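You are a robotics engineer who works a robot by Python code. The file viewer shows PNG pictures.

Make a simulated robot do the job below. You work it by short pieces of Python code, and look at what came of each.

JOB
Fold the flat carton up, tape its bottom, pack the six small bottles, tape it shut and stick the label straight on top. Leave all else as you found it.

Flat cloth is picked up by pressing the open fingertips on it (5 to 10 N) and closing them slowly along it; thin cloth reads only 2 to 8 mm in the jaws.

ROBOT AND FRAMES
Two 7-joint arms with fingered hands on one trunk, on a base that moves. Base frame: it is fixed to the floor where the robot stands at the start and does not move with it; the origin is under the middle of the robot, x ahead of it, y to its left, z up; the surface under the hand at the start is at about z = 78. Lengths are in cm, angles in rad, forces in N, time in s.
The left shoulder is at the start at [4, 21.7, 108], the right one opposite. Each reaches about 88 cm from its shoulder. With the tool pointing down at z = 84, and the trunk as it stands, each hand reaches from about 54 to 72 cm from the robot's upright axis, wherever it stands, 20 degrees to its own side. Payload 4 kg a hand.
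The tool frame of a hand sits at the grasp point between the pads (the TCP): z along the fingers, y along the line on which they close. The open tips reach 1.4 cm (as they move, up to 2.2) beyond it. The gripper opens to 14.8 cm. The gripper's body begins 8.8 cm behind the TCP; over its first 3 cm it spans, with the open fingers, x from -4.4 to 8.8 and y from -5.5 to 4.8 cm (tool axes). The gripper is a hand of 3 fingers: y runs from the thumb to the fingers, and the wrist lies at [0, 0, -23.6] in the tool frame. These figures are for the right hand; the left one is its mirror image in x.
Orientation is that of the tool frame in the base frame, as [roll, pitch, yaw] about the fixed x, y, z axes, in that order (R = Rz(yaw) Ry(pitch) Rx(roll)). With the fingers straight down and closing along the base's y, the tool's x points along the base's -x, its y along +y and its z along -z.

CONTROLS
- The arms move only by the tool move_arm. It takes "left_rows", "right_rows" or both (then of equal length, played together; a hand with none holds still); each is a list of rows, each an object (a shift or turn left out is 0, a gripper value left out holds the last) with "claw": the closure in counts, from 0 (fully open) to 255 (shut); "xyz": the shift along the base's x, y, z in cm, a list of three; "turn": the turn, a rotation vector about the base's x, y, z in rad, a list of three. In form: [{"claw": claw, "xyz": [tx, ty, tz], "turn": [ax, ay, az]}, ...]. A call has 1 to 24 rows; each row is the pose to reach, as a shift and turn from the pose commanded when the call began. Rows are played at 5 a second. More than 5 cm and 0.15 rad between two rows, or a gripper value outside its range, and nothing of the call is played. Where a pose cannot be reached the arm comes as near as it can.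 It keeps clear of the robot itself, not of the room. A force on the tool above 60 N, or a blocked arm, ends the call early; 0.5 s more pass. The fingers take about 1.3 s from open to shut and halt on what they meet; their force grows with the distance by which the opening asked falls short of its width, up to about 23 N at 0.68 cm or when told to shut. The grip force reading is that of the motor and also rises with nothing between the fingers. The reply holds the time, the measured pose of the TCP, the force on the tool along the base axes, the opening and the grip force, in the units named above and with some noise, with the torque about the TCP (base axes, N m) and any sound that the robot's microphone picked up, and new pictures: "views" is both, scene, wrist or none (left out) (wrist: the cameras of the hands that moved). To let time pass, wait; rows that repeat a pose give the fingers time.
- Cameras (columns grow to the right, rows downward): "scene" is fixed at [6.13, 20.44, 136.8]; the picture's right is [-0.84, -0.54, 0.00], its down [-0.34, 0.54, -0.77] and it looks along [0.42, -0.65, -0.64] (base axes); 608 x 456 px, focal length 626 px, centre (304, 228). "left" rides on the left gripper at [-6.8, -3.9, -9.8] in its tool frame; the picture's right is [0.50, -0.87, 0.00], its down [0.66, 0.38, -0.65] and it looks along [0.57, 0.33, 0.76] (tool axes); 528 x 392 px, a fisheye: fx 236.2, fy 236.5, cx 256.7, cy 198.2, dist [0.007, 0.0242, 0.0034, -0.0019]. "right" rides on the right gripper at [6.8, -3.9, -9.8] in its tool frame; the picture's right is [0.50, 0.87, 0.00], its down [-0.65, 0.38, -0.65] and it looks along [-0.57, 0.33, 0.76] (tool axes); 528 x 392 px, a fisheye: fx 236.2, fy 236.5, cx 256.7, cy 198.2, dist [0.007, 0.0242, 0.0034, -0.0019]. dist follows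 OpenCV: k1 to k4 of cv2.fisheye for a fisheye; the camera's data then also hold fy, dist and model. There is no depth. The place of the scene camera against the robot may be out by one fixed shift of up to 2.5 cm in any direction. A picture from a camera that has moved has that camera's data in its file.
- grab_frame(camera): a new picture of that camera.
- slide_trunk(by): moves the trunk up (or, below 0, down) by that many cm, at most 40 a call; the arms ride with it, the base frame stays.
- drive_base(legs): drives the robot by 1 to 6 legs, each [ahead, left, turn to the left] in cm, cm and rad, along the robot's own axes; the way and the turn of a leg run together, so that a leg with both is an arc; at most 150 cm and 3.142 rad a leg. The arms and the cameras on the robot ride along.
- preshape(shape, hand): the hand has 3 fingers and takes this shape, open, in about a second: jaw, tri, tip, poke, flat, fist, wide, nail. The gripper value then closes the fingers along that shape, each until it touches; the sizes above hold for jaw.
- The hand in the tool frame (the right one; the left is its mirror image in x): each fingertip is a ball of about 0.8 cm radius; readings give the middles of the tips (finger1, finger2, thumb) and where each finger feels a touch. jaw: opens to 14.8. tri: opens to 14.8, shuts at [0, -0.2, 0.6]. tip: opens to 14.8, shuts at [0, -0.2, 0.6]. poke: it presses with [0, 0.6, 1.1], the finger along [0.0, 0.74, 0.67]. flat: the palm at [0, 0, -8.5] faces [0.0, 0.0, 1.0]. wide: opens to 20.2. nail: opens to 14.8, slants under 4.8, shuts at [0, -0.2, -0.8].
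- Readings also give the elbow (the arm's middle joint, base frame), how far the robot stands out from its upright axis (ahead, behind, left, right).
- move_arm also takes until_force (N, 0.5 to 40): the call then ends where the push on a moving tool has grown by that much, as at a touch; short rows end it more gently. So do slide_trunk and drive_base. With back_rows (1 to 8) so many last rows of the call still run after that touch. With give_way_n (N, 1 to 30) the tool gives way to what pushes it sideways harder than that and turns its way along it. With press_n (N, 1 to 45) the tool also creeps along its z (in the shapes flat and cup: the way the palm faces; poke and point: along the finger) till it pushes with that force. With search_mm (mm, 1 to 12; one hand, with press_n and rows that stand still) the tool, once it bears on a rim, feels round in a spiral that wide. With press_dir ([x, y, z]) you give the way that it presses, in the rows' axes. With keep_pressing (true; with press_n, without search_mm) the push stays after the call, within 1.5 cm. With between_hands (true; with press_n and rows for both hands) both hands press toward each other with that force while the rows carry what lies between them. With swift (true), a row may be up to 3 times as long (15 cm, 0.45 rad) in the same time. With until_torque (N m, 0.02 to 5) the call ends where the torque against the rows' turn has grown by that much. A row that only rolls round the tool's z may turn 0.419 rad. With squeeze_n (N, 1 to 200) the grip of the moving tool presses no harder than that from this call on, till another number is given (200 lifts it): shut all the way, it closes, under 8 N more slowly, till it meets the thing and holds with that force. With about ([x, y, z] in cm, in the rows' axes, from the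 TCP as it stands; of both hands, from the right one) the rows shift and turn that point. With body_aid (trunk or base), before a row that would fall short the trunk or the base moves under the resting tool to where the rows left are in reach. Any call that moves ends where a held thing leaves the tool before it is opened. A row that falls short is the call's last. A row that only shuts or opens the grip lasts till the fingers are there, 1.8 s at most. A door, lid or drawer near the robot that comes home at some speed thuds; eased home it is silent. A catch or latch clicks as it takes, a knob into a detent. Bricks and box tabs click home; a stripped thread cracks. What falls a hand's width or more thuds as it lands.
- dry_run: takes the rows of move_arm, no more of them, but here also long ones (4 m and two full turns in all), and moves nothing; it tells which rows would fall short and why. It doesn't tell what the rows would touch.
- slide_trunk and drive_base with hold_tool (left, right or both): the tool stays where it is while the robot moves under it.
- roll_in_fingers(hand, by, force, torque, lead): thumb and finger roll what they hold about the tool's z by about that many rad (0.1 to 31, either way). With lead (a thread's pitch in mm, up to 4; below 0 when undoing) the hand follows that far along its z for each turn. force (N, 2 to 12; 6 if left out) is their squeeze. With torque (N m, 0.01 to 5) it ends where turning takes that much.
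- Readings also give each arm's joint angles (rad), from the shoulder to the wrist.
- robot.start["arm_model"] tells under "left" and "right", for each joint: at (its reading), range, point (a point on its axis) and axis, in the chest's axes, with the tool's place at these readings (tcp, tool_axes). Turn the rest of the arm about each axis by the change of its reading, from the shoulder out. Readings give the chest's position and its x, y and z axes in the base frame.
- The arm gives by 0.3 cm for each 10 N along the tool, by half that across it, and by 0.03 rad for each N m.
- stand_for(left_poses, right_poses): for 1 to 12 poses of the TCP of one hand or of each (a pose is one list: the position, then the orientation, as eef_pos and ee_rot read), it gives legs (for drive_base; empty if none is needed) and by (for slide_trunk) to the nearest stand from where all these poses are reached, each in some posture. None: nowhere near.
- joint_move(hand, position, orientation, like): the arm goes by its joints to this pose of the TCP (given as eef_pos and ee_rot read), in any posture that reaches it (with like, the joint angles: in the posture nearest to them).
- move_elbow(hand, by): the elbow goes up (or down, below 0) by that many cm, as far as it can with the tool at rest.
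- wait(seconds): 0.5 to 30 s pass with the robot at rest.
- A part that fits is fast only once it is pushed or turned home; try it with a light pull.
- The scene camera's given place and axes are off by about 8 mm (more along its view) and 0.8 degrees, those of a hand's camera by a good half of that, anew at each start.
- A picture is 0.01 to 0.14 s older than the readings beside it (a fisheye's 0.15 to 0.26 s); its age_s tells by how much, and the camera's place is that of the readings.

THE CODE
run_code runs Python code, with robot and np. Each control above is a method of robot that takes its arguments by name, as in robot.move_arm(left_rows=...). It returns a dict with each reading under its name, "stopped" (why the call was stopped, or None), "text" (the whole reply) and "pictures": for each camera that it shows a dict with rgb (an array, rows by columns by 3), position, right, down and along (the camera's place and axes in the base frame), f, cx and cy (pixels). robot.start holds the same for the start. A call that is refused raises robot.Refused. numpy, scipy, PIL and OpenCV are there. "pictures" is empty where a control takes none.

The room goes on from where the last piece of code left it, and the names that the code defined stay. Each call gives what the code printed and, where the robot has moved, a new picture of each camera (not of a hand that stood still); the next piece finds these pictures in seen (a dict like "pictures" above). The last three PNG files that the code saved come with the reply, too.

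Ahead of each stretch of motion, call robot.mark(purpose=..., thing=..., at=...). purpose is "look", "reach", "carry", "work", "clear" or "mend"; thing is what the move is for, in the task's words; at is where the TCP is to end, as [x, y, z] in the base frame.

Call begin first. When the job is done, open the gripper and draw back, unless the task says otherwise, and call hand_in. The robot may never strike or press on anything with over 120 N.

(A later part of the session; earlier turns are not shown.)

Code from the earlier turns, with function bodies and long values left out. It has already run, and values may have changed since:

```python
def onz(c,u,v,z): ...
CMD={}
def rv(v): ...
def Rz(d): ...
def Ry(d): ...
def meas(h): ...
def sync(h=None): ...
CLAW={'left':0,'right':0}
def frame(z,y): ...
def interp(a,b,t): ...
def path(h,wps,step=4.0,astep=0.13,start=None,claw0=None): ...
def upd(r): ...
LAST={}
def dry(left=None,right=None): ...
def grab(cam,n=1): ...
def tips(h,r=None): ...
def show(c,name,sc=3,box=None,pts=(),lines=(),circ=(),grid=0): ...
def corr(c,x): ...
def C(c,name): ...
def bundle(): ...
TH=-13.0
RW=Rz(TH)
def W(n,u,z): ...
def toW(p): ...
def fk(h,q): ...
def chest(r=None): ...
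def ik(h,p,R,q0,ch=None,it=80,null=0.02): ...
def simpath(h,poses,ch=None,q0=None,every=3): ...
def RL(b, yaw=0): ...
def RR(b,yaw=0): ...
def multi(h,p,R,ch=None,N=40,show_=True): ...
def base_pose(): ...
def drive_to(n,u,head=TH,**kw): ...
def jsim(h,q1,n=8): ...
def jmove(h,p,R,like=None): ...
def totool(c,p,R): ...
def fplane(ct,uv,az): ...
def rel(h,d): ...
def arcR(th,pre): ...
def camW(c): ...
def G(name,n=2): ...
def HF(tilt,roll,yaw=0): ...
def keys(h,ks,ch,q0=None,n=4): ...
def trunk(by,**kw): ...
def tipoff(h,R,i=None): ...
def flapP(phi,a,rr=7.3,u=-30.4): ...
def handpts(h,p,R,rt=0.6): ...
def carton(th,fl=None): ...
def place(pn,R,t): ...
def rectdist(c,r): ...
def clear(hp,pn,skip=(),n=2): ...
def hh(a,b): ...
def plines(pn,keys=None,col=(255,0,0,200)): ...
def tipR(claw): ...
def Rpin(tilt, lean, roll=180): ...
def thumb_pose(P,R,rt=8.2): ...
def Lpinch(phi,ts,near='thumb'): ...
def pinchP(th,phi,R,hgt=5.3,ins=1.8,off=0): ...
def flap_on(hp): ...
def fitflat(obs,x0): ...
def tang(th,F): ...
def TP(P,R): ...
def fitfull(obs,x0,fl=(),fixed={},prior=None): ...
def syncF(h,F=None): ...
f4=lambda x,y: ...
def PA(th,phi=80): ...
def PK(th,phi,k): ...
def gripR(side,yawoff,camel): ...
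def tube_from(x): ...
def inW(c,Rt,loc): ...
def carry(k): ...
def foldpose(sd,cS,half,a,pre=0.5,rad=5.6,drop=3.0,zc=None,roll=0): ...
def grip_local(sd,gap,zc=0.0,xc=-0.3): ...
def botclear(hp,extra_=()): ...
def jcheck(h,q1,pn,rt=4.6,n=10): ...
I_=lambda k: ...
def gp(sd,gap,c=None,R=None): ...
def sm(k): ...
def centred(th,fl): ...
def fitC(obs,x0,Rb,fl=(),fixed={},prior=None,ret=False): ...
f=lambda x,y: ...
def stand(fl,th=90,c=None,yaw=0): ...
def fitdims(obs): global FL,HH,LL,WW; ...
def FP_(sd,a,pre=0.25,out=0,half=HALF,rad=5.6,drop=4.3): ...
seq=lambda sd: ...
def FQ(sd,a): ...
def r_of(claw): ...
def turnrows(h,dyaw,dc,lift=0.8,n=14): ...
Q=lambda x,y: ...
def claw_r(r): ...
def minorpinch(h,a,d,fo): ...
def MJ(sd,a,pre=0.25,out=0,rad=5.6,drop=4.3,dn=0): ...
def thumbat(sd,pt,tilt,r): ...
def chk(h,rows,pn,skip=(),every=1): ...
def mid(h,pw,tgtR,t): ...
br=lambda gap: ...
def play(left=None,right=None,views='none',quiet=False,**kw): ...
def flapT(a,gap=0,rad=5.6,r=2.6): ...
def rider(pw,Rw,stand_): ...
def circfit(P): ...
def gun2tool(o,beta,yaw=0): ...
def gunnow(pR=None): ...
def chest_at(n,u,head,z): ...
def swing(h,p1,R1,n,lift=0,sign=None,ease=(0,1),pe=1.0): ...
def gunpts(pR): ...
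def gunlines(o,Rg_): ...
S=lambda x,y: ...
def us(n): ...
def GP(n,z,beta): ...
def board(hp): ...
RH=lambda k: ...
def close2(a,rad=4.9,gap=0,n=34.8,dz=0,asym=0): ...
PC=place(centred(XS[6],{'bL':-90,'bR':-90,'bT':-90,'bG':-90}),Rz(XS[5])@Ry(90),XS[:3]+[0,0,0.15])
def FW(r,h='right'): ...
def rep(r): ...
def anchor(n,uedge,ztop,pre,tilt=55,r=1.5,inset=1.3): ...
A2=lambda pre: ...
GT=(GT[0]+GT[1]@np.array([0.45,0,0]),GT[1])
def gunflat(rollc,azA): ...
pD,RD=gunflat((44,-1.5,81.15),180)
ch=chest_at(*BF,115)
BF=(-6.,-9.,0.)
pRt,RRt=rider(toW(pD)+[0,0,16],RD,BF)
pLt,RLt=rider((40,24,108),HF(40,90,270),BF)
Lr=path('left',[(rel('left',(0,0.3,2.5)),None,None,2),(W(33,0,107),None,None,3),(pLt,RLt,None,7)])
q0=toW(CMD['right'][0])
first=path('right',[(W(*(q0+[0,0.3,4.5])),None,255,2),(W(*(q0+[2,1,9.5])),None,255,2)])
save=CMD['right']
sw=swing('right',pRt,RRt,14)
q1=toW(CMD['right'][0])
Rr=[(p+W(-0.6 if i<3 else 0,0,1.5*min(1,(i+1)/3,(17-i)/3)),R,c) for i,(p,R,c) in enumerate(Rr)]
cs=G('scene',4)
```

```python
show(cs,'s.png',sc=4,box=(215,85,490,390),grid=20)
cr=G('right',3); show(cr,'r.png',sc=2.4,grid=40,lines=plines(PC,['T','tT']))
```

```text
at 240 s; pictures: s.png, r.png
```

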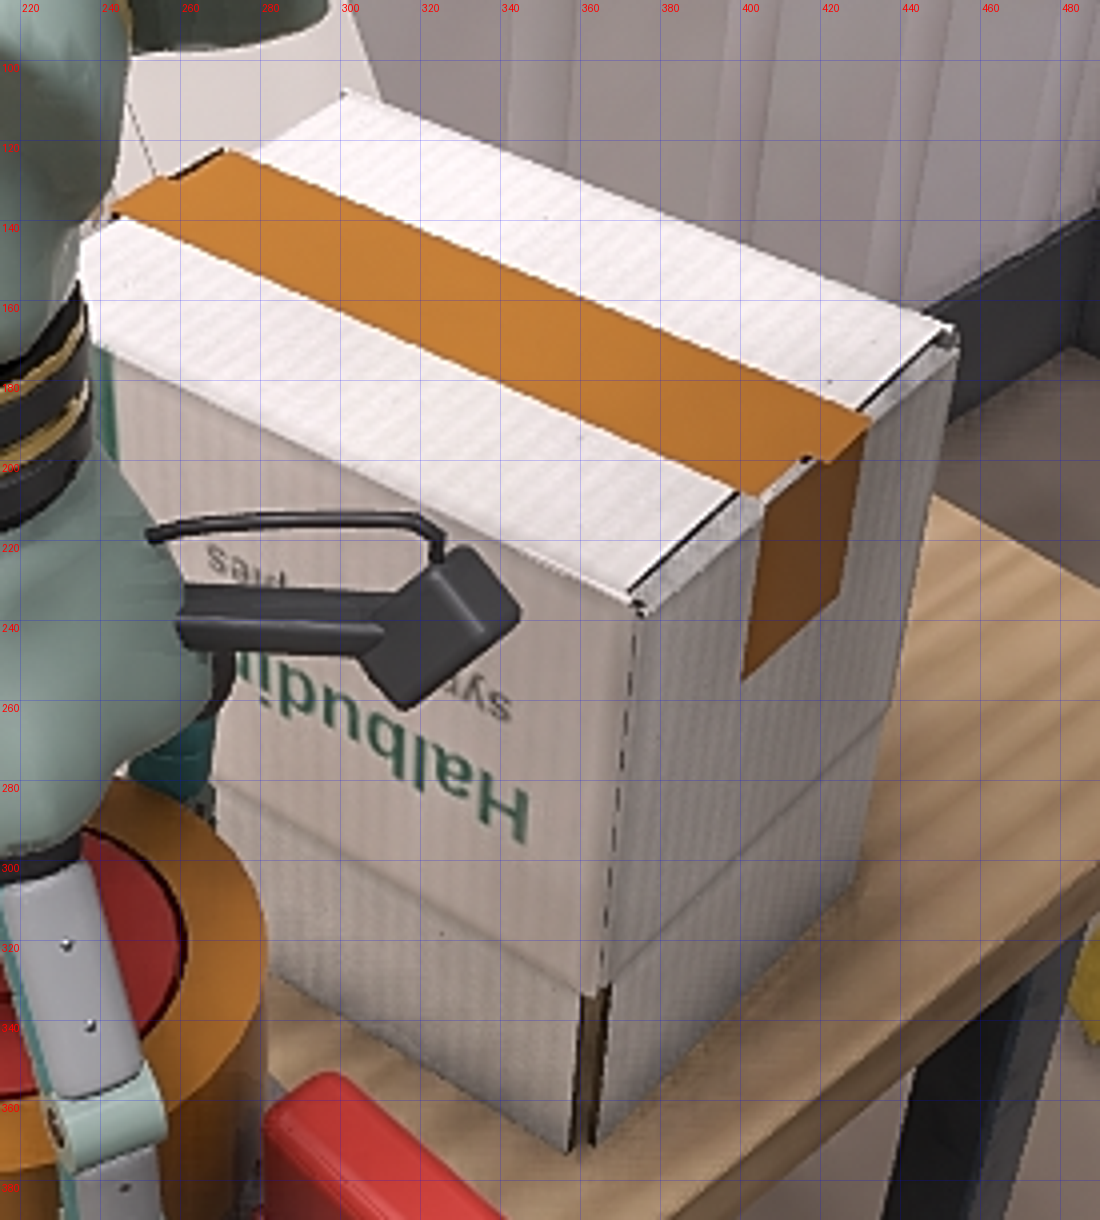

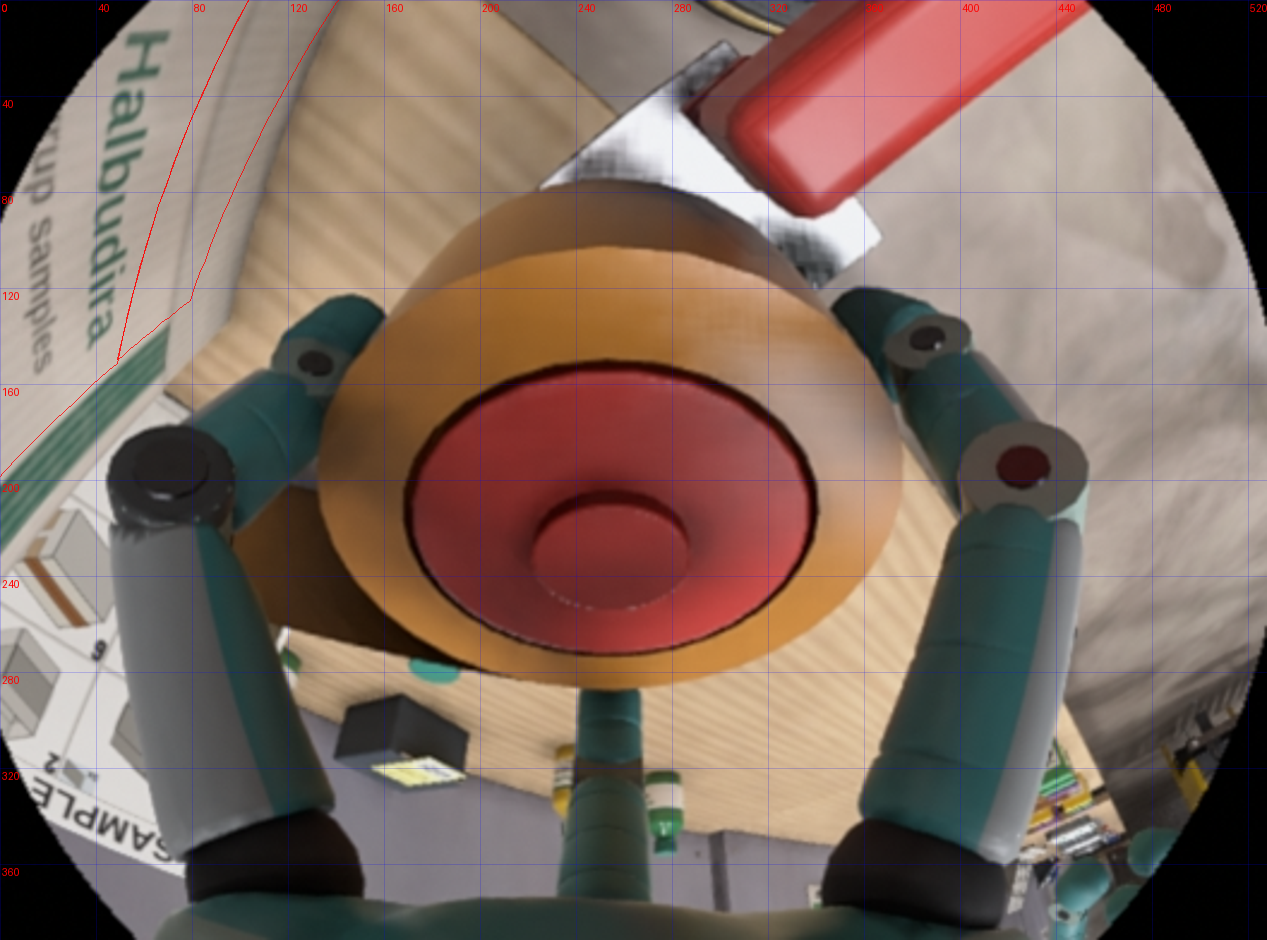

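```python
S=lambda x,y:(215+x/4,85+y/4)
obs=[(cs,'G',0,*S(955,332)),(cs,'G',1,*S(343,94)),(cs,'tT',2,*S(570,1152)),(cs,'tL',3,*S(593,1144)),(cs,'tL',2,*S(857,882)),(cs,'tT',1,*S(585,995)),(cs,'tL',0,*S(607,985)),(cs,'T',1,*S(640,604)),(cs,'bT',1,*S(630,593)),(cs,'G',3,*S(893,705))]
x,pn=fitC(obs,[39.4,-20.2,92.17,0,0,99,88],Ry(90),fixed={'bL':-90,'bR':-90,'bT':-90,'bG':-90},prior=lambda x,pn:[(x[2]-92.25)*20,x[3]*3,x[4]*3])
for k in 'GRTL': print(k,pn[k].round(2).tolist())
XS=x.copy(); PC=pn
show(cs,'s.png',sc=3,box=(180,85,490,390),lines=plines(PC))
```

```text
[ 40.28 -19.12  92.24   0.05   0.09  98.28  86.96] res [ 1.8 -0.1 -0.1 -0.2  1.1  1.2 -1.1  1.3 -0.5 -1.8  1.4 -1.4 -0.3 -1.  -0.5 -0.7 -0.4  0.9 -0.8  1.5 -0.1  0.1  0.3]
G [[30.55, -27.99, 99.19], [51.38, -24.96, 99.17], [51.37, -24.98, 85.32], [30.54, -28.01, 85.34]]
R [[51.38, -24.96, 98.87], [50.02, -10.22, 98.85], [50.02, -10.24, 85.6], [51.37, -24.98, 85.62]]
T [[50.02, -10.22, 99.15], [29.19, -13.25, 99.17], [29.18, -13.27, 85.32], [50.01, -10.24, 85.3]]
L [[29.19, -13.25, 98.87], [30.55, -27.99, 98.89], [30.54, -28.01, 85.64], [29.18, -13.27, 85.62]]
at 240 s; pictures: s.png
```

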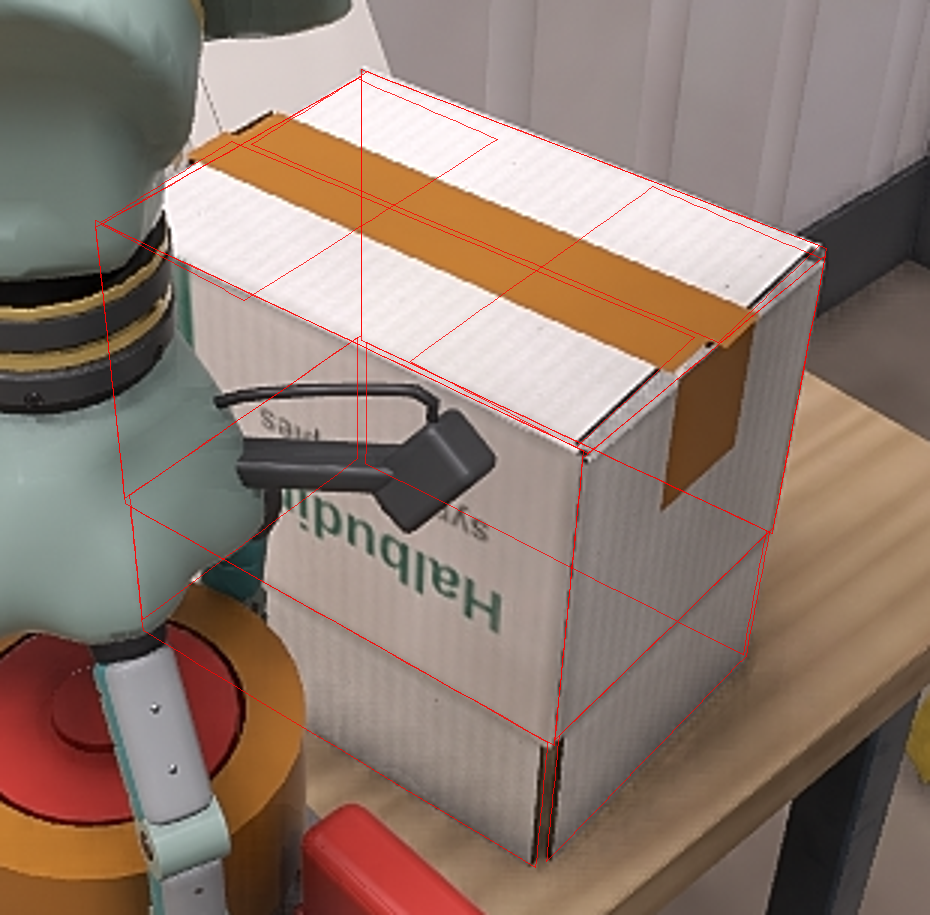

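```python
pD,RD=gunflat((44.5,0.8,81.15),188)
drive_to(BF[0],BF[1],TH+BF[2])
Rr=path('right',[(pD+[0,0,7],RD,255,4),(pD+[0,0,1.2],RD,255,3)])
print([ (clear(RH(k),PC,(),1)[0],botclear(RH(k))[0],board(RH(k))[0]) for k in Rr[::2]])
simpath('right',Rr,every=3); d=dry(None,Rr)
if 'every row is in reach' in d['text']:
    r=play(right=Rr); print(toW(r['right_elbow']))
```

```text
> right_touch: [[4.82, 2.86, 0.63], [-4.21, 2.59, 0.56], [0.14, -5.38, 0.58]]
base W [-6.36 -8.31  0.  ] -13.407212406061264 None
[((2.9, 'th0', 'T'), 7.2, 7.3), ((3.8, 'cam', 'T'), 4.7, 4.8), ((3.9, 'cam', 'T'), 4.0, 2.8), ((3.9, 'cam', 'T'), 3.9, 1.2)]
0 q [ 1.94 -0.07 -2.06  1.31 -1.45  1.42  2.09] err 0.0 0.00 elbowW [ 32. -25. 127.] wristW [ 44.  -1. 118.]
3 q [ 1.75 -0.1  -1.99  1.24 -1.65  1.44  2.04] err 0.0 0.00 elbowW [ 34. -24. 120.] wristW [ 45.   1. 111.]
6 q [ 1.59 -0.1  -1.95  1.2  -1.82  1.44  2.05] err 0.0 0.00 elbowW [ 34. -24. 115.] wristW [ 45.   1. 106.]
every row is in reach
right fingertips at the last pose, as now bent (base frame): [[37.9, -7.1, 81.5], [47.7, -6.0, 81.5], [44.3, -15.2, 81.4]]
   > right_touch: [[4.84, 2.73, 0.61], [-4.18, 2.54, 0.63], [0.16, -5.3, 0.52]]
   > right joints allow a turn about the tool's z of: [0.873, -5.061]
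right p [43.52 -9.46 81.97] z [-0.01  0.01 -1.  ] y [-0.13  0.99  0.01] F [0.1, -0.7, -3.9] T [0.04, -0.04, -0.02] gap 9.94 gf 23.2 q [1.724, -0.168, -2.185, 1.215, -1.489, 1.22, 2.089] err 0.23 0.007
[ 33.2  -22.19 119.1 ]
at 245 s; pictures: scene, right, left
```

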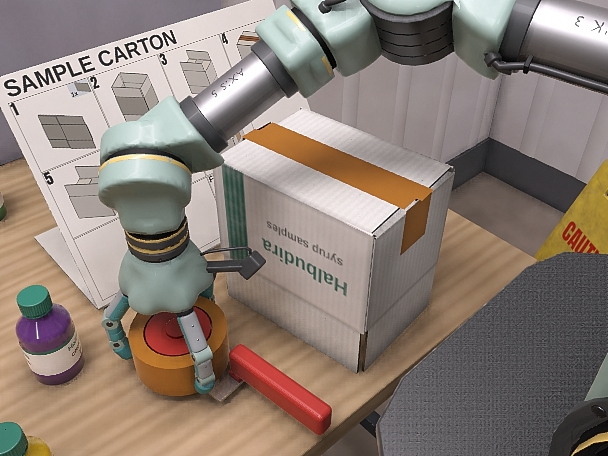

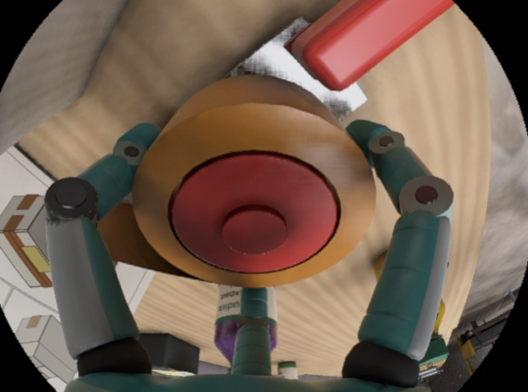

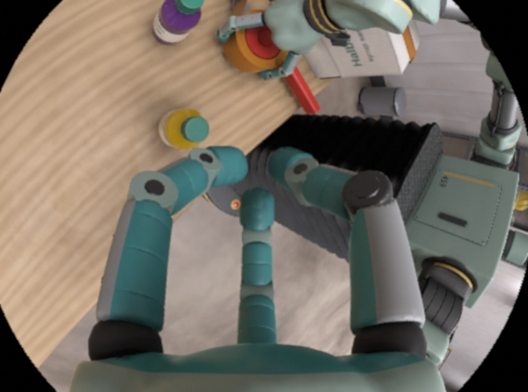

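```python
Rr=path('right',[(pD+[0,0,-0.7],RD,255,5)])
r=play(right=Rr,until_force=3.0); rep(r)
```

```text
> right_touch: [[4.81, 2.83, 0.51], [-4.17, 2.66, 0.68], [0.19, -5.31, 0.65]]
   > right joints allow a turn about the tool's z of: [0.873, -5.061]
   > stopped in row 5 (right hand): the force on the tool changed by as much as was asked; the commanded pose now lies on the row's line, as far along as the tool got
STOPPED stopped in row 5 (right hand): the force on the tool changed by as much as was asked; the commanded pose now lies on the row's line, as far along as the tool got 
right p [43.48 -9.55 80.81] z [-0.01  0.01 -1.  ] y [-0.13  0.99  0.01] F [-0.7, 0.6, -2.9] T [0.07, 0.0, -0.02] gap 9.92 gf 22.8 q [1.703, -0.171, -2.192, 1.203, -1.494, 1.211, 2.089] err 0.00 0.000
roller [55.63 -3.97 80.99] beta 89.5 Fr [-0.8  0.4  1. ] Tr [ 0.07  0.02 -0.02] Fl [ 0.1 -0.2  0. ] gf 22.8 stopped in row 5 (right hand): the force on the tool changed by as much as was asked; the commanded pose now lies on the row's line, as far along as the tool got
at 247 s; pictures: scene, right
```

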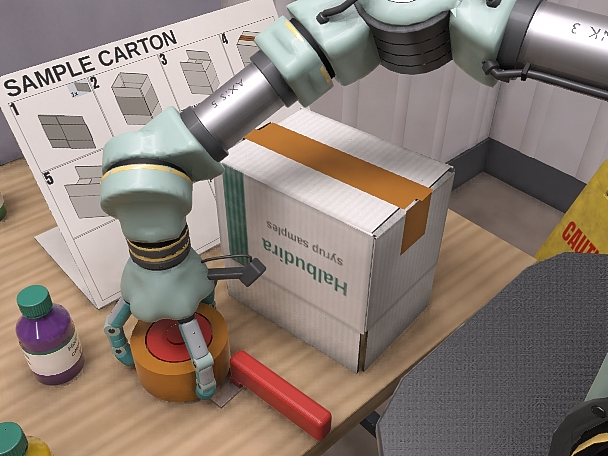

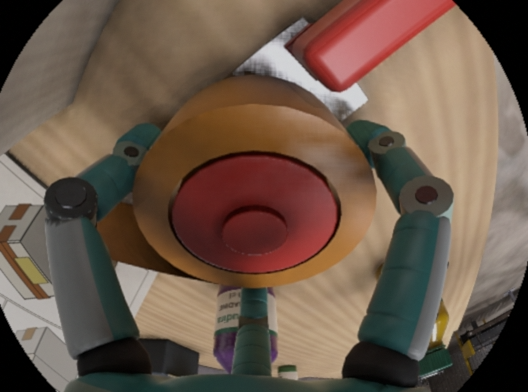

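```python
gdown=meas('right'); gdown_o=gunnow(); HASGUN=False
GUNP=gunpts(gdown)
def flipL(c,yaw,gap,tilt=40,r=1.5):
    e=np.array([-np.sin(np.radians(yaw)),np.cos(np.radians(yaw)),0]); R=Rz(yaw)@HF(90-tilt,90,270)
    return (W(*(np.array(c)+e*(7.39+1.05+gap)))-R@np.array([0,-r,0.6]),R,claw_r(r))
def flipR(c,yaw,gap,roll,r=3.6):
    e=np.array([-np.sin(np.radians(yaw)),np.cos(np.radians(yaw)),0]); R=RW@rv(e*np.radians(roll))@frame(e,[0,0,-1])
    return (W(*(np.array(c)-e*(7.39+1.05+0.6+gap))),R,claw_r(r))
cF=np.array([40.28,-19.12,90.5]); yF=8.3
kR=flipR(cF,yF,2.0,180); kL=flipL(cF,yF,2.0)
Rr=path('right',[(None,None,claw_r(7.3),2),(rel('right',(0,0,7)),None,None,2),(W(42,-1,99),None,claw_r(5),3),(W(40,-8,107),None,claw_r(3.6),3),(W(39,-24,108),interp(CMD['right'],kR,0.3)[1],None,4),(W(40,-34.5,101),interp(CMD['right'],kR,0.7)[1],None,5),(W(41.5,-32.5,93),interp(CMD['right'],kR,0.95)[1],None,3),(*kR,2)])
Lr=[(*CMD['left'],CLAW['left'])]*11+path('left',[(kL[0]+W(0,8,8),kL[1],kL[2],8),(*kL,5)])
print(len(Rr),len(Lr))
for i,(k,a) in enumerate(zip(Rr,Lr)):
    hp=handpts('right',k[0],k[1],r_of(k[2])); hl=handpts('left',a[0],a[1],1.5)
    print(i,toW(k[0]).round(0),clear(hp,PC,(),1),hh(hp,hl)[0],hh(hl,GUNP)[0],botclear(hl)[0],botclear(hp)[0])
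simpath('right',Rr,every=4); d=dry(Lr,Rr)
cE=np.array([39.0,-21.0,86.8])
def flippath(n=22):
    out=[]
    for i in range(1,n+1):
        t=i/n; s=np.clip((i-2)/(n-4),0,1); a=180*s; A=np.radians(a)
        need=max(12.5*np.cos(A),-8.8*np.cos(A))+10.7*abs(np.sin(A))
        c=cF+(cE-cF)*s; c[2]=78+need+2.0*min(1,i/2,(n-i)/2+0.3)
        out.append((c,yF*(1-s),180-a))
    return out
FPp=flippath(26)
fl_=[flipL(c,y,-0.3) for c,y,a in FPp]; fr_=[flipR(c,y,-0.3,a) for c,y,a in FPp]
print([round(c[2],1) for c,y,a in FPp])
q=simpath('right',Rr,every=100); simpath('right',fr_,q0=q,every=5); q=simpath('left',Lr,every=100); simpath('left',fl_,q0=q,every=12)
print(hh(handpts('left',*fl_[-1][:2],1.5),GUNP),botclear(handpts('left',*fl_[-1][:2],1.5)))
```

```text
26 24
0 [45.  0. 81.] [(3.6, 'cam', 'T')] 16.7 27.9 16.3 4.6
1 [45.  0. 81.] [(3.2, 'th2', 'tT')] 16.7 27.9 16.3 3.0
2 [45.  0. 84.] [(3.2, 'th2', 'tT')] 16.4 27.9 16.3 3.0
3 [45.  0. 88.] [(3.2, 'th2', 'T')] 16.5 27.9 16.3 3.0
4 [44. -0. 92.] [(3.5, 'th2', 'T')] 17.2 27.9 16.3 4.9
5 [43. -1. 95.] [(3.6, 'th0', 'T')] 18.1 27.9 16.3 8.2
6 [42. -1. 99.] [(4.0, 'th1', 'T')] 18.5 27.9 16.3 11.9
7 [ 41.  -3. 102.] [(3.0, 'th2', 'T')] 20.2 27.9 16.3 15.6
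8 [ 41.  -6. 104.] [(3.8, 'th2', 'T')] 22.4 27.9 16.3 19.4
9 [ 40.  -8. 107.] [(6.1, 'th2', 'T')] 24.8 27.9 16.3 23.2
10 [ 40. -11. 107.] [(6.0, 'th2', 'bT')] 28.5 27.9 16.3 25.5
11 [ 40. -14. 107.] [(5.8, 'th2', 'bT')] 29.3 25.1 15.0 27.9
12 [ 39. -18. 108.] [(5.7, 'th2', 'bG')] 29.8 22.3 13.8 30.5
13 [ 39. -21. 108.] [(5.6, 'th2', 'bG')] 30.2 19.6 12.7 33.2
14 [ 39. -24. 108.] [(5.5, 'th2', 'G')] 30.8 17.0 12.2 36.0
15 [ 39. -26. 107.] [(4.2, 'th2', 'G')] 30.1 14.7 12.3 37.2
16 [ 39. -28. 105.] [(3.8, 'th2', 'G')] 29.4 12.5 12.3 38.5
17 [ 40. -30. 104.] [(4.6, 'th2', 'G')] 28.8 10.6 12.7 39.9
18 [ 40. -32. 102.] [(4.9, 'fb2', 'G')] 28.2 9.2 12.9 41.4
19 [ 40. -34. 101.] [(6.0, 'fb2', 'G')] 29.0 7.7 12.4 43.1
20 [ 40. -34.  99.] [(5.1, 'fb2', 'G')] 27.2 6.4 12.3 42.1
21 [ 41. -33.  97.] [(4.7, 'fb2', 'G')] 25.3 5.2 12.5 41.3
22 [ 41. -33.  95.] [(4.4, 'fb2', 'G')] 23.5 4.1 12.3 40.5
23 [ 41. -32.  93.] [(4.2, 'fa2', 'G')] 21.7 3.0 11.8 39.8
0 q [ 1.66 -0.15 -2.13  1.19 -1.58  1.27  2.08] err 0.0 0.00 elbowW [ 34. -22. 117.] wristW [ 45.   0. 104.]
4 q [ 1.79 -0.05 -1.91  1.32 -1.7   1.53  2.04] err 0.0 0.00 elbowW [ 34. -25. 122.] wristW [ 44.  -0. 115.]
8 q [ 2.01  0.13 -1.78  1.53 -1.66  1.74  1.99] err 0.0 0.00 elbowW [ 31. -32. 130.] wristW [ 41.  -6. 128.]
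12 q [ 1.96  0.6  -1.65  1.76 -1.56  1.7   1.86] err 0.0 0.00 elbowW [ 27. -48. 127.] wristW [ 41. -24. 130.]
16 q [ 1.72  0.99 -1.54  1.69 -1.31  1.63  1.48] err 0.0 0.00 elbowW [ 20. -59. 119.] wristW [ 43. -44. 123.]
20 q [ 1.35  1.08 -1.47  1.38 -0.96  1.7   0.95] err 0.0 0.00 elbowW [ 17. -61. 111.] wristW [ 44. -56. 108.]
24 q [ 1.05  0.91 -1.42  1.12 -0.75  1.81  0.63] err 0.0 0.00 elbowW [ 19. -57. 103.] wristW [ 45. -55.  93.]
25 q [ 1.02  0.87 -1.41  1.09 -0.73  1.81  0.6 ] err 0.0 0.00 elbowW [ 20. -56. 102.] wristW [ 45. -53.  91.]
every row is in reach
left fingertips at the last pose, as now bent (base frame): [[37.2, -16.0, 88.7], [34.6, -15.8, 88.7], [35.8, -17.4, 90.5]]
right fingertips at the last pose, as now bent (base frame): [[28.9, -37.5, 93.6], [38.7, -38.4, 93.5], [34.2, -38.0, 84.8]]
[np.float64(91.5), np.float64(92.5), np.float64(93.9), np.float64(95.0), np.float64(95.8), np.float64(96.3), np.float64(96.5), np.float64(96.3), np.float64(95.8), np.float64(94.9), np.float64(93.8), np.float64(92.4), np.float64(90.7), np.float64(91.8), np.float64(92.7), np.float64(93.4), np.float64(93.8), np.float64(93.8), np.float64(93.7), np.float64(93.2), np.float64(92.4), np.float64(91.5), np.float64(90.2), np.float64(88.8), np.float64(88.4), np.float64(87.4)]
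0 q [ 1.66 -0.15 -2.13  1.19 -1.58  1.27  2.08] err 0.0 0.00 elbowW [ 34. -22. 117.] wristW [ 45.   0. 104.]
25 q [ 1.02  0.87 -1.41  1.09 -0.73  1.81  0.6 ] err 0.0 0.00 elbowW [ 20. -56. 102.] wristW [ 45. -53.  91.]
0 q [ 1.01  0.88 -1.4   1.19 -0.68  1.69  0.68] err 0.0 0.00 elbowW [ 20. -56. 102.] wristW [ 45. -51.  92.]
5 q [ 0.98  0.96 -1.23  1.35 -0.7   1.59  0.3 ] err 0.0 0.00 elbowW [ 18. -58. 103.] wristW [ 44. -52.  96.]
10 q [ 0.84  0.95 -1.08  1.35 -0.78  1.59 -0.4 ] err 0.0 0.00 elbowW [ 16. -58. 101.] wristW [ 43. -52.  94.]
15 q [ 0.73  0.95 -0.93  1.39 -0.84  1.56 -1.06] err 0.0 0.00 elbowW [ 14. -58.  99.] wristW [ 41. -53.  93.]
20 q [ 0.62  0.94 -0.79  1.42 -0.9   1.55 -1.74] err 0.0 0.00 elbowW [ 13. -58.  98.] wristW [ 40. -53.  92.]
25 q [ 0.51  0.86 -0.69  1.31 -1.02  1.63 -2.25] err 0.0 0.00 elbowW [ 12. -57.  94.] wristW [ 39. -53.  87.]
0 q [ 1.88  1.19 -1.64  1.55 -1.4   1.84 -1.73] err 0.0 0.00 elbowW [ 14.  46. 119.] wristW [ 40.  39. 126.]
23 q [ 1.32  0.76 -1.57  2.05 -1.84  0.74 -0.41] err 0.0 0.00 elbowW [ 26.  36. 108.] wristW [ 36.  10. 105.]
0 q [ 1.34  0.7  -1.56  2.03 -1.89  0.76 -0.34] err 0.0 0.00 elbowW [ 27.  35. 108.] wristW [ 36.   8. 106.]
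12 q [ 1.31  0.67 -1.55  1.97 -1.79  0.79 -0.51] err 0.0 0.00 elbowW [ 28.  33. 107.] wristW [ 38.   7. 105.]
24 q [ 1.26  0.63 -1.53  1.88 -1.71  0.81 -0.7 ] err 0.0 0.00 elbowW [ 28.  32. 105.] wristW [ 39.   7. 103.]
25 q [ 1.24  0.62 -1.53  1.87 -1.71  0.8  -0.71] err 0.0 0.00 elbowW [ 28.  32. 105.] wristW [ 39.   7. 102.]
(2.6, 'fb0', 'roll') (10.9, 'body', 'y1')
at 247 s; pictures: scene
```

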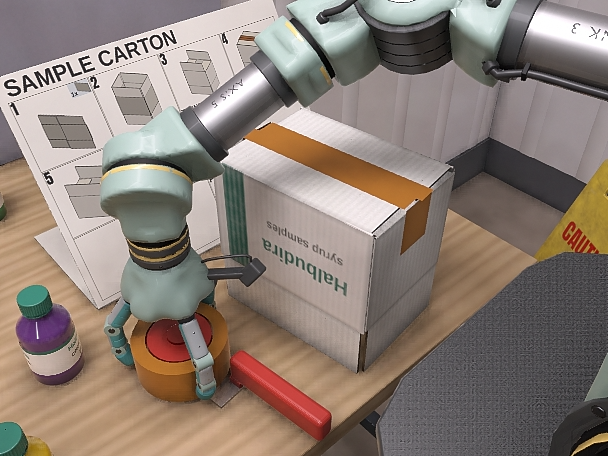

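```python
robot.mark(purpose='clear',thing='let go of the tape gun',at=[float(x) for x in W(42,-1,99)])
r=play(right=Rr[:8],quiet=True)
robot.mark(purpose='reach',thing='long walls of the carton, to turn it over',at=[float(x) for x in kR[0]])
r=play(left=Lr[8:],right=Rr[8:])
cs=G('scene',3); cr=G('right',2); cl=G('left',2)
show(cs,'s.png',sc=2,lines=plines(PC,['T','L'])+gunlines(*gdown_o)); show(cr,'r.png',sc=1.6,lines=plines(PC,['G','tG']))
print(toW(tips('left')).round(1),toW(tips('right')).round(1))
```

```text
> left joints allow a turn about the tool's z of: [2.618, -4.363]
   > right joints allow a turn about the tool's z of: [2.967, -3.84]
left p [ 36.05 -15.87  89.69] z [-0.07 -0.76 -0.65] y [ 0.06  0.64 -0.76] F [-0.3, 0.3, -0.4] T [-0.02, -0.01, 0.05] gap 1.25 gf 0.0 q [1.436, 0.77, -1.74, 2.051, -1.763, 0.606, -0.386] err 0.14 0.007
right p [ 34.01 -38.68  90.55] z [ 0.09  1.   -0.  ] y [-0.01  0.    1.  ] F [1.0, -0.2, 0.5] T [-0.01, 0.02, -0.02] gap 5.6 gf 0.1 q [1.192, 0.881, -1.761, 1.129, -0.492, 1.745, 0.482] err 0.06 0.011
[[40.  -7.2 88.8]
 [37.4 -7.5 88.6]
 [38.9 -8.7 90.4]] [[ 38.7 -29.9  92.4]
 [ 44.8 -29.   92.4]
 [ 41.8 -29.5  86.9]]
at 255 s; pictures: scene, right, left, s.png, r.png
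```

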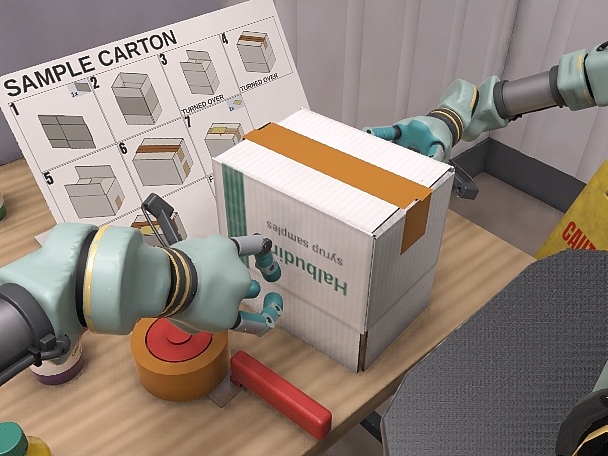

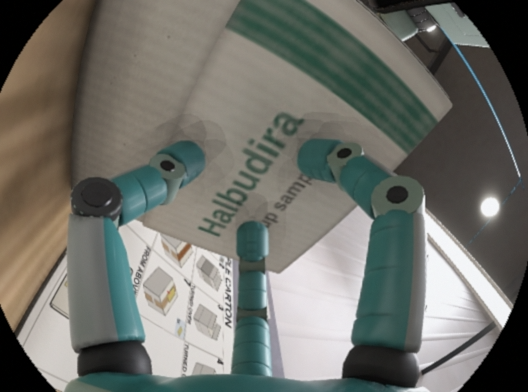

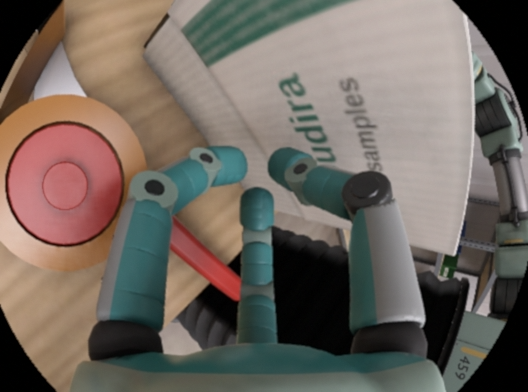

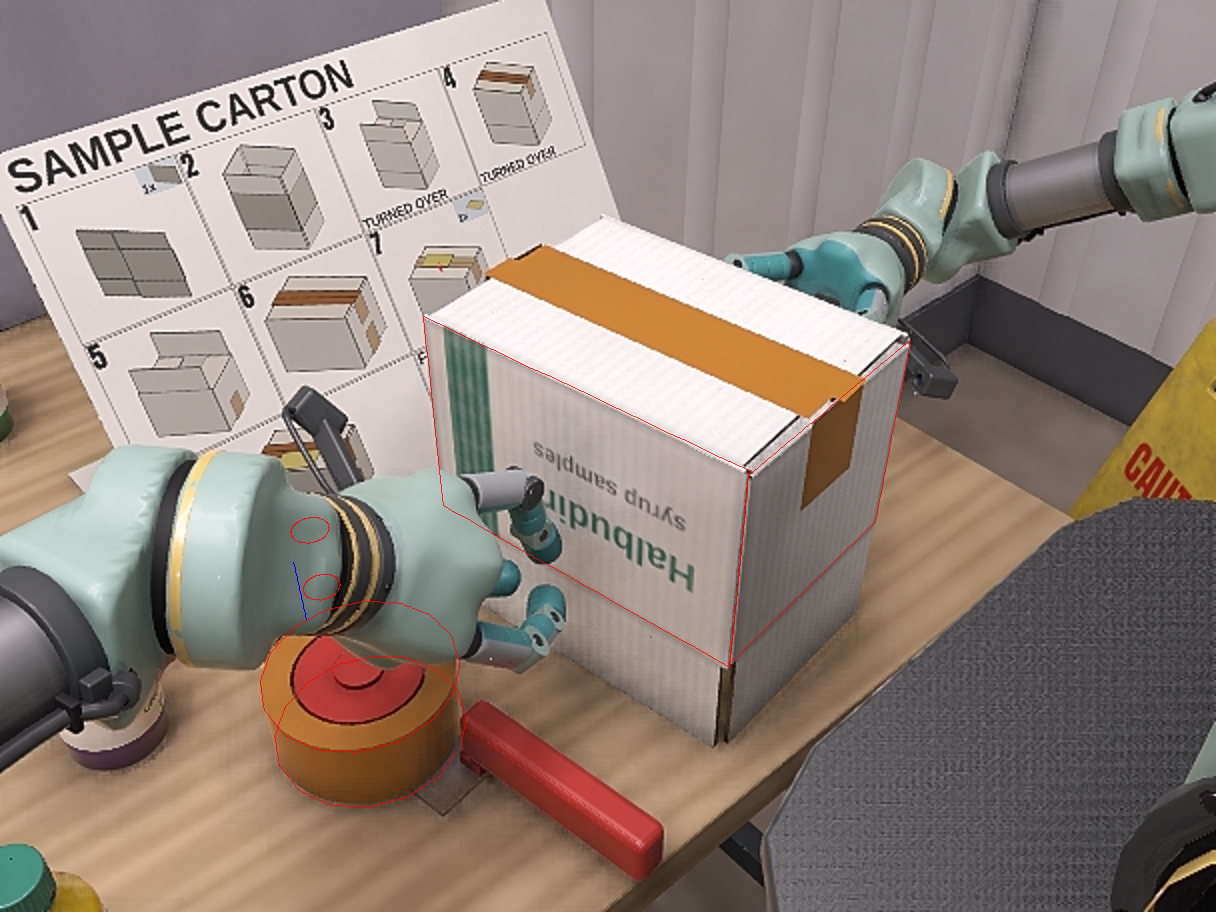

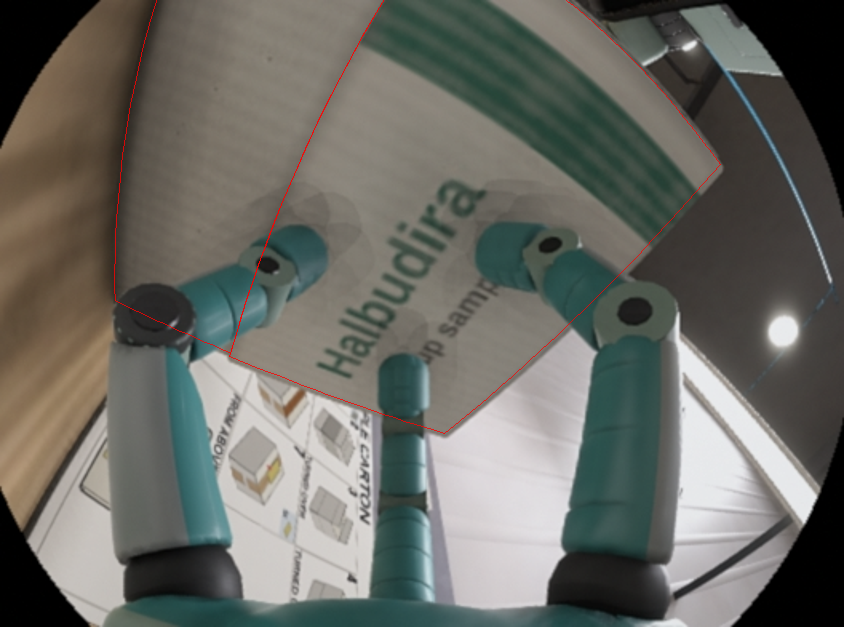

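```python
b,hd=base_pose(); print(toW(b))
for z in (90,95,100,105):
    print(z,[ (onz(cs,*q,z)[:2]-toW(b)[:2]).round(1).tolist() for q in ((382,425),(405,372),(530,260),(560,250))],'|',[(onz(cs,*q,z)[:2]-[-4.21,-2.93]).round(1).tolist() for q in ((298,452),(328,403),(472,284),(510,270))])
robot.mark(purpose='carry',thing='turn the carton over onto its taped bottom',at=[float(x) for x in flipR(cE,0,-0.3,0)[0]])
gs=(1.0,0.3,-0.1,-0.35,-0.35,-0.35,-0.35)
r=play(left=[flipL(cF,yF,g) for g in gs],right=[flipR(cF,yF,g,180) for g in gs])
```

```text
[-6.36 -8.31  0.  ]
90 [[25.3, 4.8], [27.4, -0.9], [27.5, -22.9], [26.0, -26.9]] | [[26.3, 6.4], [27.8, 1.2], [27.6, -20.5], [26.0, -25.3]]
95 [[23.5, 7.6], [25.4, 2.5], [25.4, -17.2], [24.1, -20.7]] | [[24.1, 8.4], [25.5, 3.8], [25.3, -15.6], [23.9, -19.9]]
100 [[21.6, 10.4], [23.3, 5.9], [23.4, -11.5], [22.2, -14.6]] | [[21.9, 10.5], [23.2, 6.4], [23.0, -10.7], [21.7, -14.5]]
105 [[19.8, 13.2], [21.3, 9.3], [21.3, -5.7], [20.3, -8.4]] | [[19.8, 12.5], [20.9, 9.0], [20.7, -5.8], [19.6, -9.0]]
   > left_mean force: [-0.02, 6.74, 2.05]
   > left_touch: [-, -, [0.13, -1.51, 1.04]]
   > right_mean force: [-0.46, -7.18, 0.47]
   > right_touch: [[3.25, 1.59, 1.49], [-3.15, 1.57, 1.51], [0.02, -3.82, 1.43]]
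   > left joints allow a turn about the tool's z of: [4.189, -4.189]
   > right joints allow a turn about the tool's z of: [2.793, -3.84]
left p [ 35.83 -18.04  89.82] z [-0.06 -0.76 -0.64] y [ 0.06  0.64 -0.76] F [0.8, 8.8, 1.9] T [-0.07, 0.02, -0.05] gap 1.25 gf 0.0 q [1.438, 0.71, -1.73, 2.035, -1.824, 0.614, -0.3] err 0.22 0.004
right p [ 34.32 -36.54  90.55] z [ 0.09  1.   -0.  ] y [-0.  0.  1.] F [-0.2, -9.1, 0.3] T [0.08, 0.05, 0.03] gap 5.56 gf 0.0 q [1.213, 0.881, -1.792, 1.206, -0.424, 1.646, 0.513] err 0.21 0.014
at 257 s; pictures: scene, right, left
```

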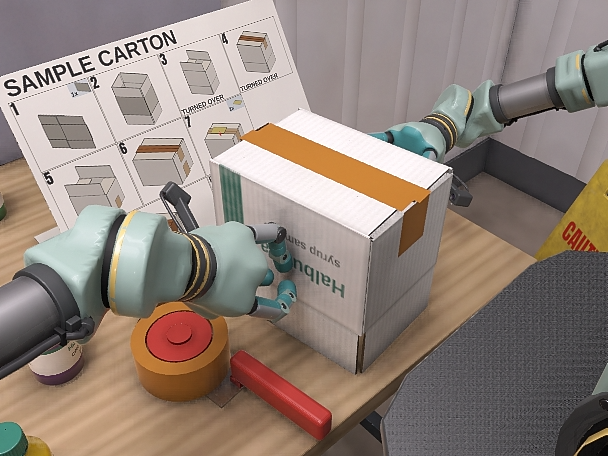

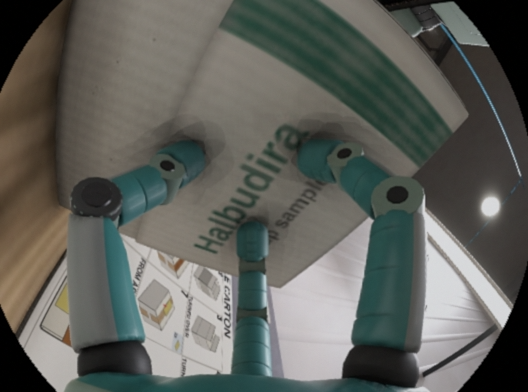

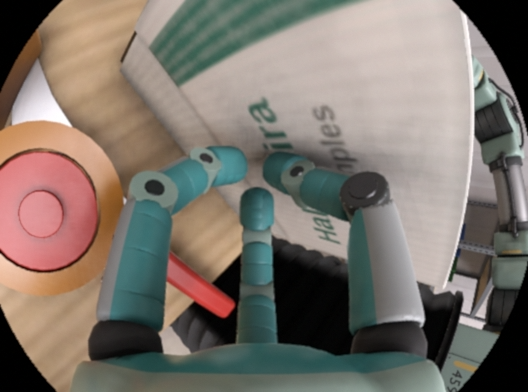

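```python
n=26; zs=np.interp(np.arange(1,n+1),[1,2,3,4,5,6,7,9,13,17,20,22,23,24,25,26],[91.5,92.7,94.1,95.2,96,96.5,96.7,96.6,95.6,94.4,93.3,91.7,90.4,89.0,88.2,87.5])
FPp=[(np.array([c[0],c[1],z]),y,a) for (c,y,a),z in zip(flippath(n),zs)]
fl_=[flipL(c,y,-0.42) for c,y,a in FPp]; fr_=[flipR(c,y,-0.42,a) for c,y,a in FPp]
d=dry(fl_,fr_)
if 'every row is in reach' in d['text']:
    r=play(left=fl_[:13],right=fr_[:13])
```

```text
every row is in reach
left fingertips at the last pose, as now bent (base frame): [[36.7, -20.4, 85.7], [34.1, -19.8, 85.7], [35.1, -21.3, 87.3]]
right fingertips at the last pose, as now bent (base frame): [[34.5, -37.6, 85.8], [28.5, -36.3, 85.7], [31.5, -37.0, 91.2]]
   > left_touch: [-, -, [0.07, -1.78, 1.38]]
   > right_touch: [[3.14, 1.58, 1.47], [-3.09, 1.8, 1.54], -]
   > left joints allow a turn about the tool's z of: [2.443, -3.491]
   > right joints allow a turn about the tool's z of: [4.363, -2.443]
left p [ 35.71 -18.76  94.93] z [-0.11 -0.75 -0.65] y [ 0.09  0.64 -0.76] F [3.4, 12.0, -0.6] T [0.01, -0.01, 0.01] gap 1.29 gf 0.0 q [1.518, 0.695, -1.663, 2.019, -1.651, 0.723, -0.452] err 0.41 0.011
right p [ 32.61 -37.5   95.66] z [0.15 0.99 0.  ] y [-0.99  0.15 -0.  ] F [-3.7, -11.7, 1.0] T [0.09, 0.0, 0.26] gap 5.58 gf 0.1 q [1.037, 1.026, -1.379, 1.426, -0.564, 1.492, -0.757] err 0.55 0.005
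at 261 s; pictures: scene, right, left
```

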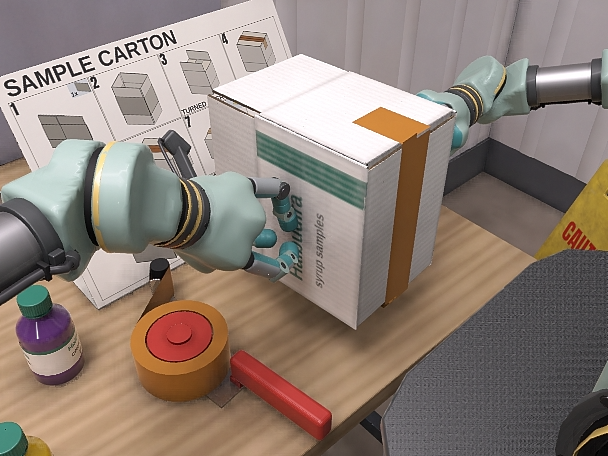

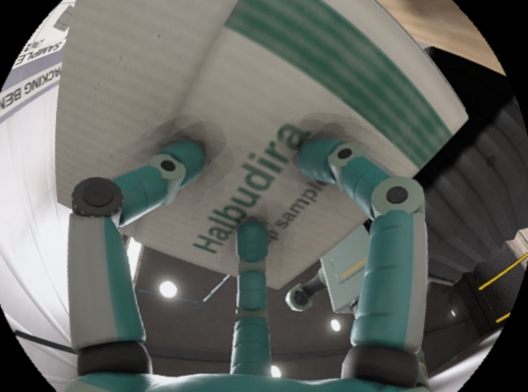

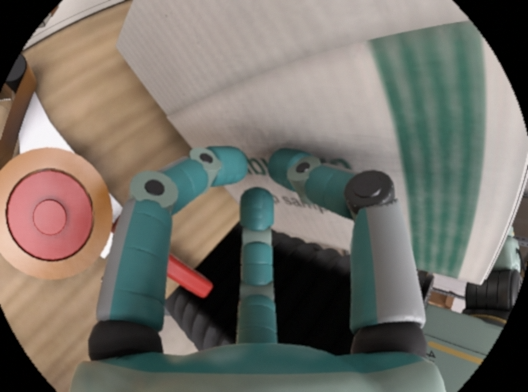

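```python
r=play(left=fl_[13:]+[fl_[-1]]*2,right=fr_[13:]+[fr_[-1]]*2)
def upright(c,yaw,th=87,fl={}):
    f={'bL':-90,'bR':-90,'bT':-90,'bG':-90}; f.update(fl)
    return place(centred(th,f),Rz(yaw)@Ry(180)@Rz(90)@Ry(90),np.array(c))
PU=upright((39,-21,87.5-1.74),0)
for k in 'GRTL': print(k,PU[k].round(1).tolist())
cs=G('scene',3); cr=G('right',2)
show(cs,'s.png',sc=2,lines=plines(PU)); show(cr,'r.png',sc=1.6,lines=plines(PU,['G','tG']))
```

```text
> left_mean force: [3.13, 11.58, 0.94]
   > left_touch: [-, -, [-0.11, -1.64, 1.29]]
   > right_mean force: [-3.38, -11.34, -1.89]
   > right_touch: [[2.91, 2.1, 1.49], [-2.96, 1.93, 1.52], -]
   > left joints allow a turn about the tool's z of: [2.269, -3.665]
   > right joints allow a turn about the tool's z of: [6.109, -0.698]
left p [ 35.47 -19.75  86.65] z [-0.17 -0.74 -0.65] y [ 0.14  0.63 -0.76] F [2.7, 10.9, 1.2] T [-0.06, -0.01, 0.02] gap 1.18 gf 0.1 q [1.365, 0.635, -1.71, 1.887, -1.595, 0.654, -0.684] err 0.30 0.012
right p [ 31.27 -38.    87.48] z [ 0.22  0.97 -0.01] y [ 0.   -0.01 -1.  ] F [-2.7, -11.4, -1.6] T [-0.23, 0.02, -0.03] gap 5.58 gf 0.1 q [0.702, 0.965, -1.077, 1.342, -0.737, 1.504, -2.377] err 0.37 0.008
G [[49.9, -28.4, 78.8], [28.9, -28.4, 78.8], [28.9, -28.4, 92.7], [49.9, -28.4, 92.7]]
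R [[28.9, -28.4, 79.1], [28.1, -13.6, 79.1], [28.1, -13.6, 92.4], [28.9, -28.4, 92.4]]
T [[28.1, -13.6, 78.8], [49.1, -13.6, 78.8], [49.1, -13.6, 92.7], [28.1, -13.6, 92.7]]
L [[49.1, -13.6, 79.1], [49.9, -28.4, 79.1], [49.9, -28.4, 92.4], [49.1, -13.6, 92.4]]
at 264 s; pictures: scene, right, left, s.png, r.png
```

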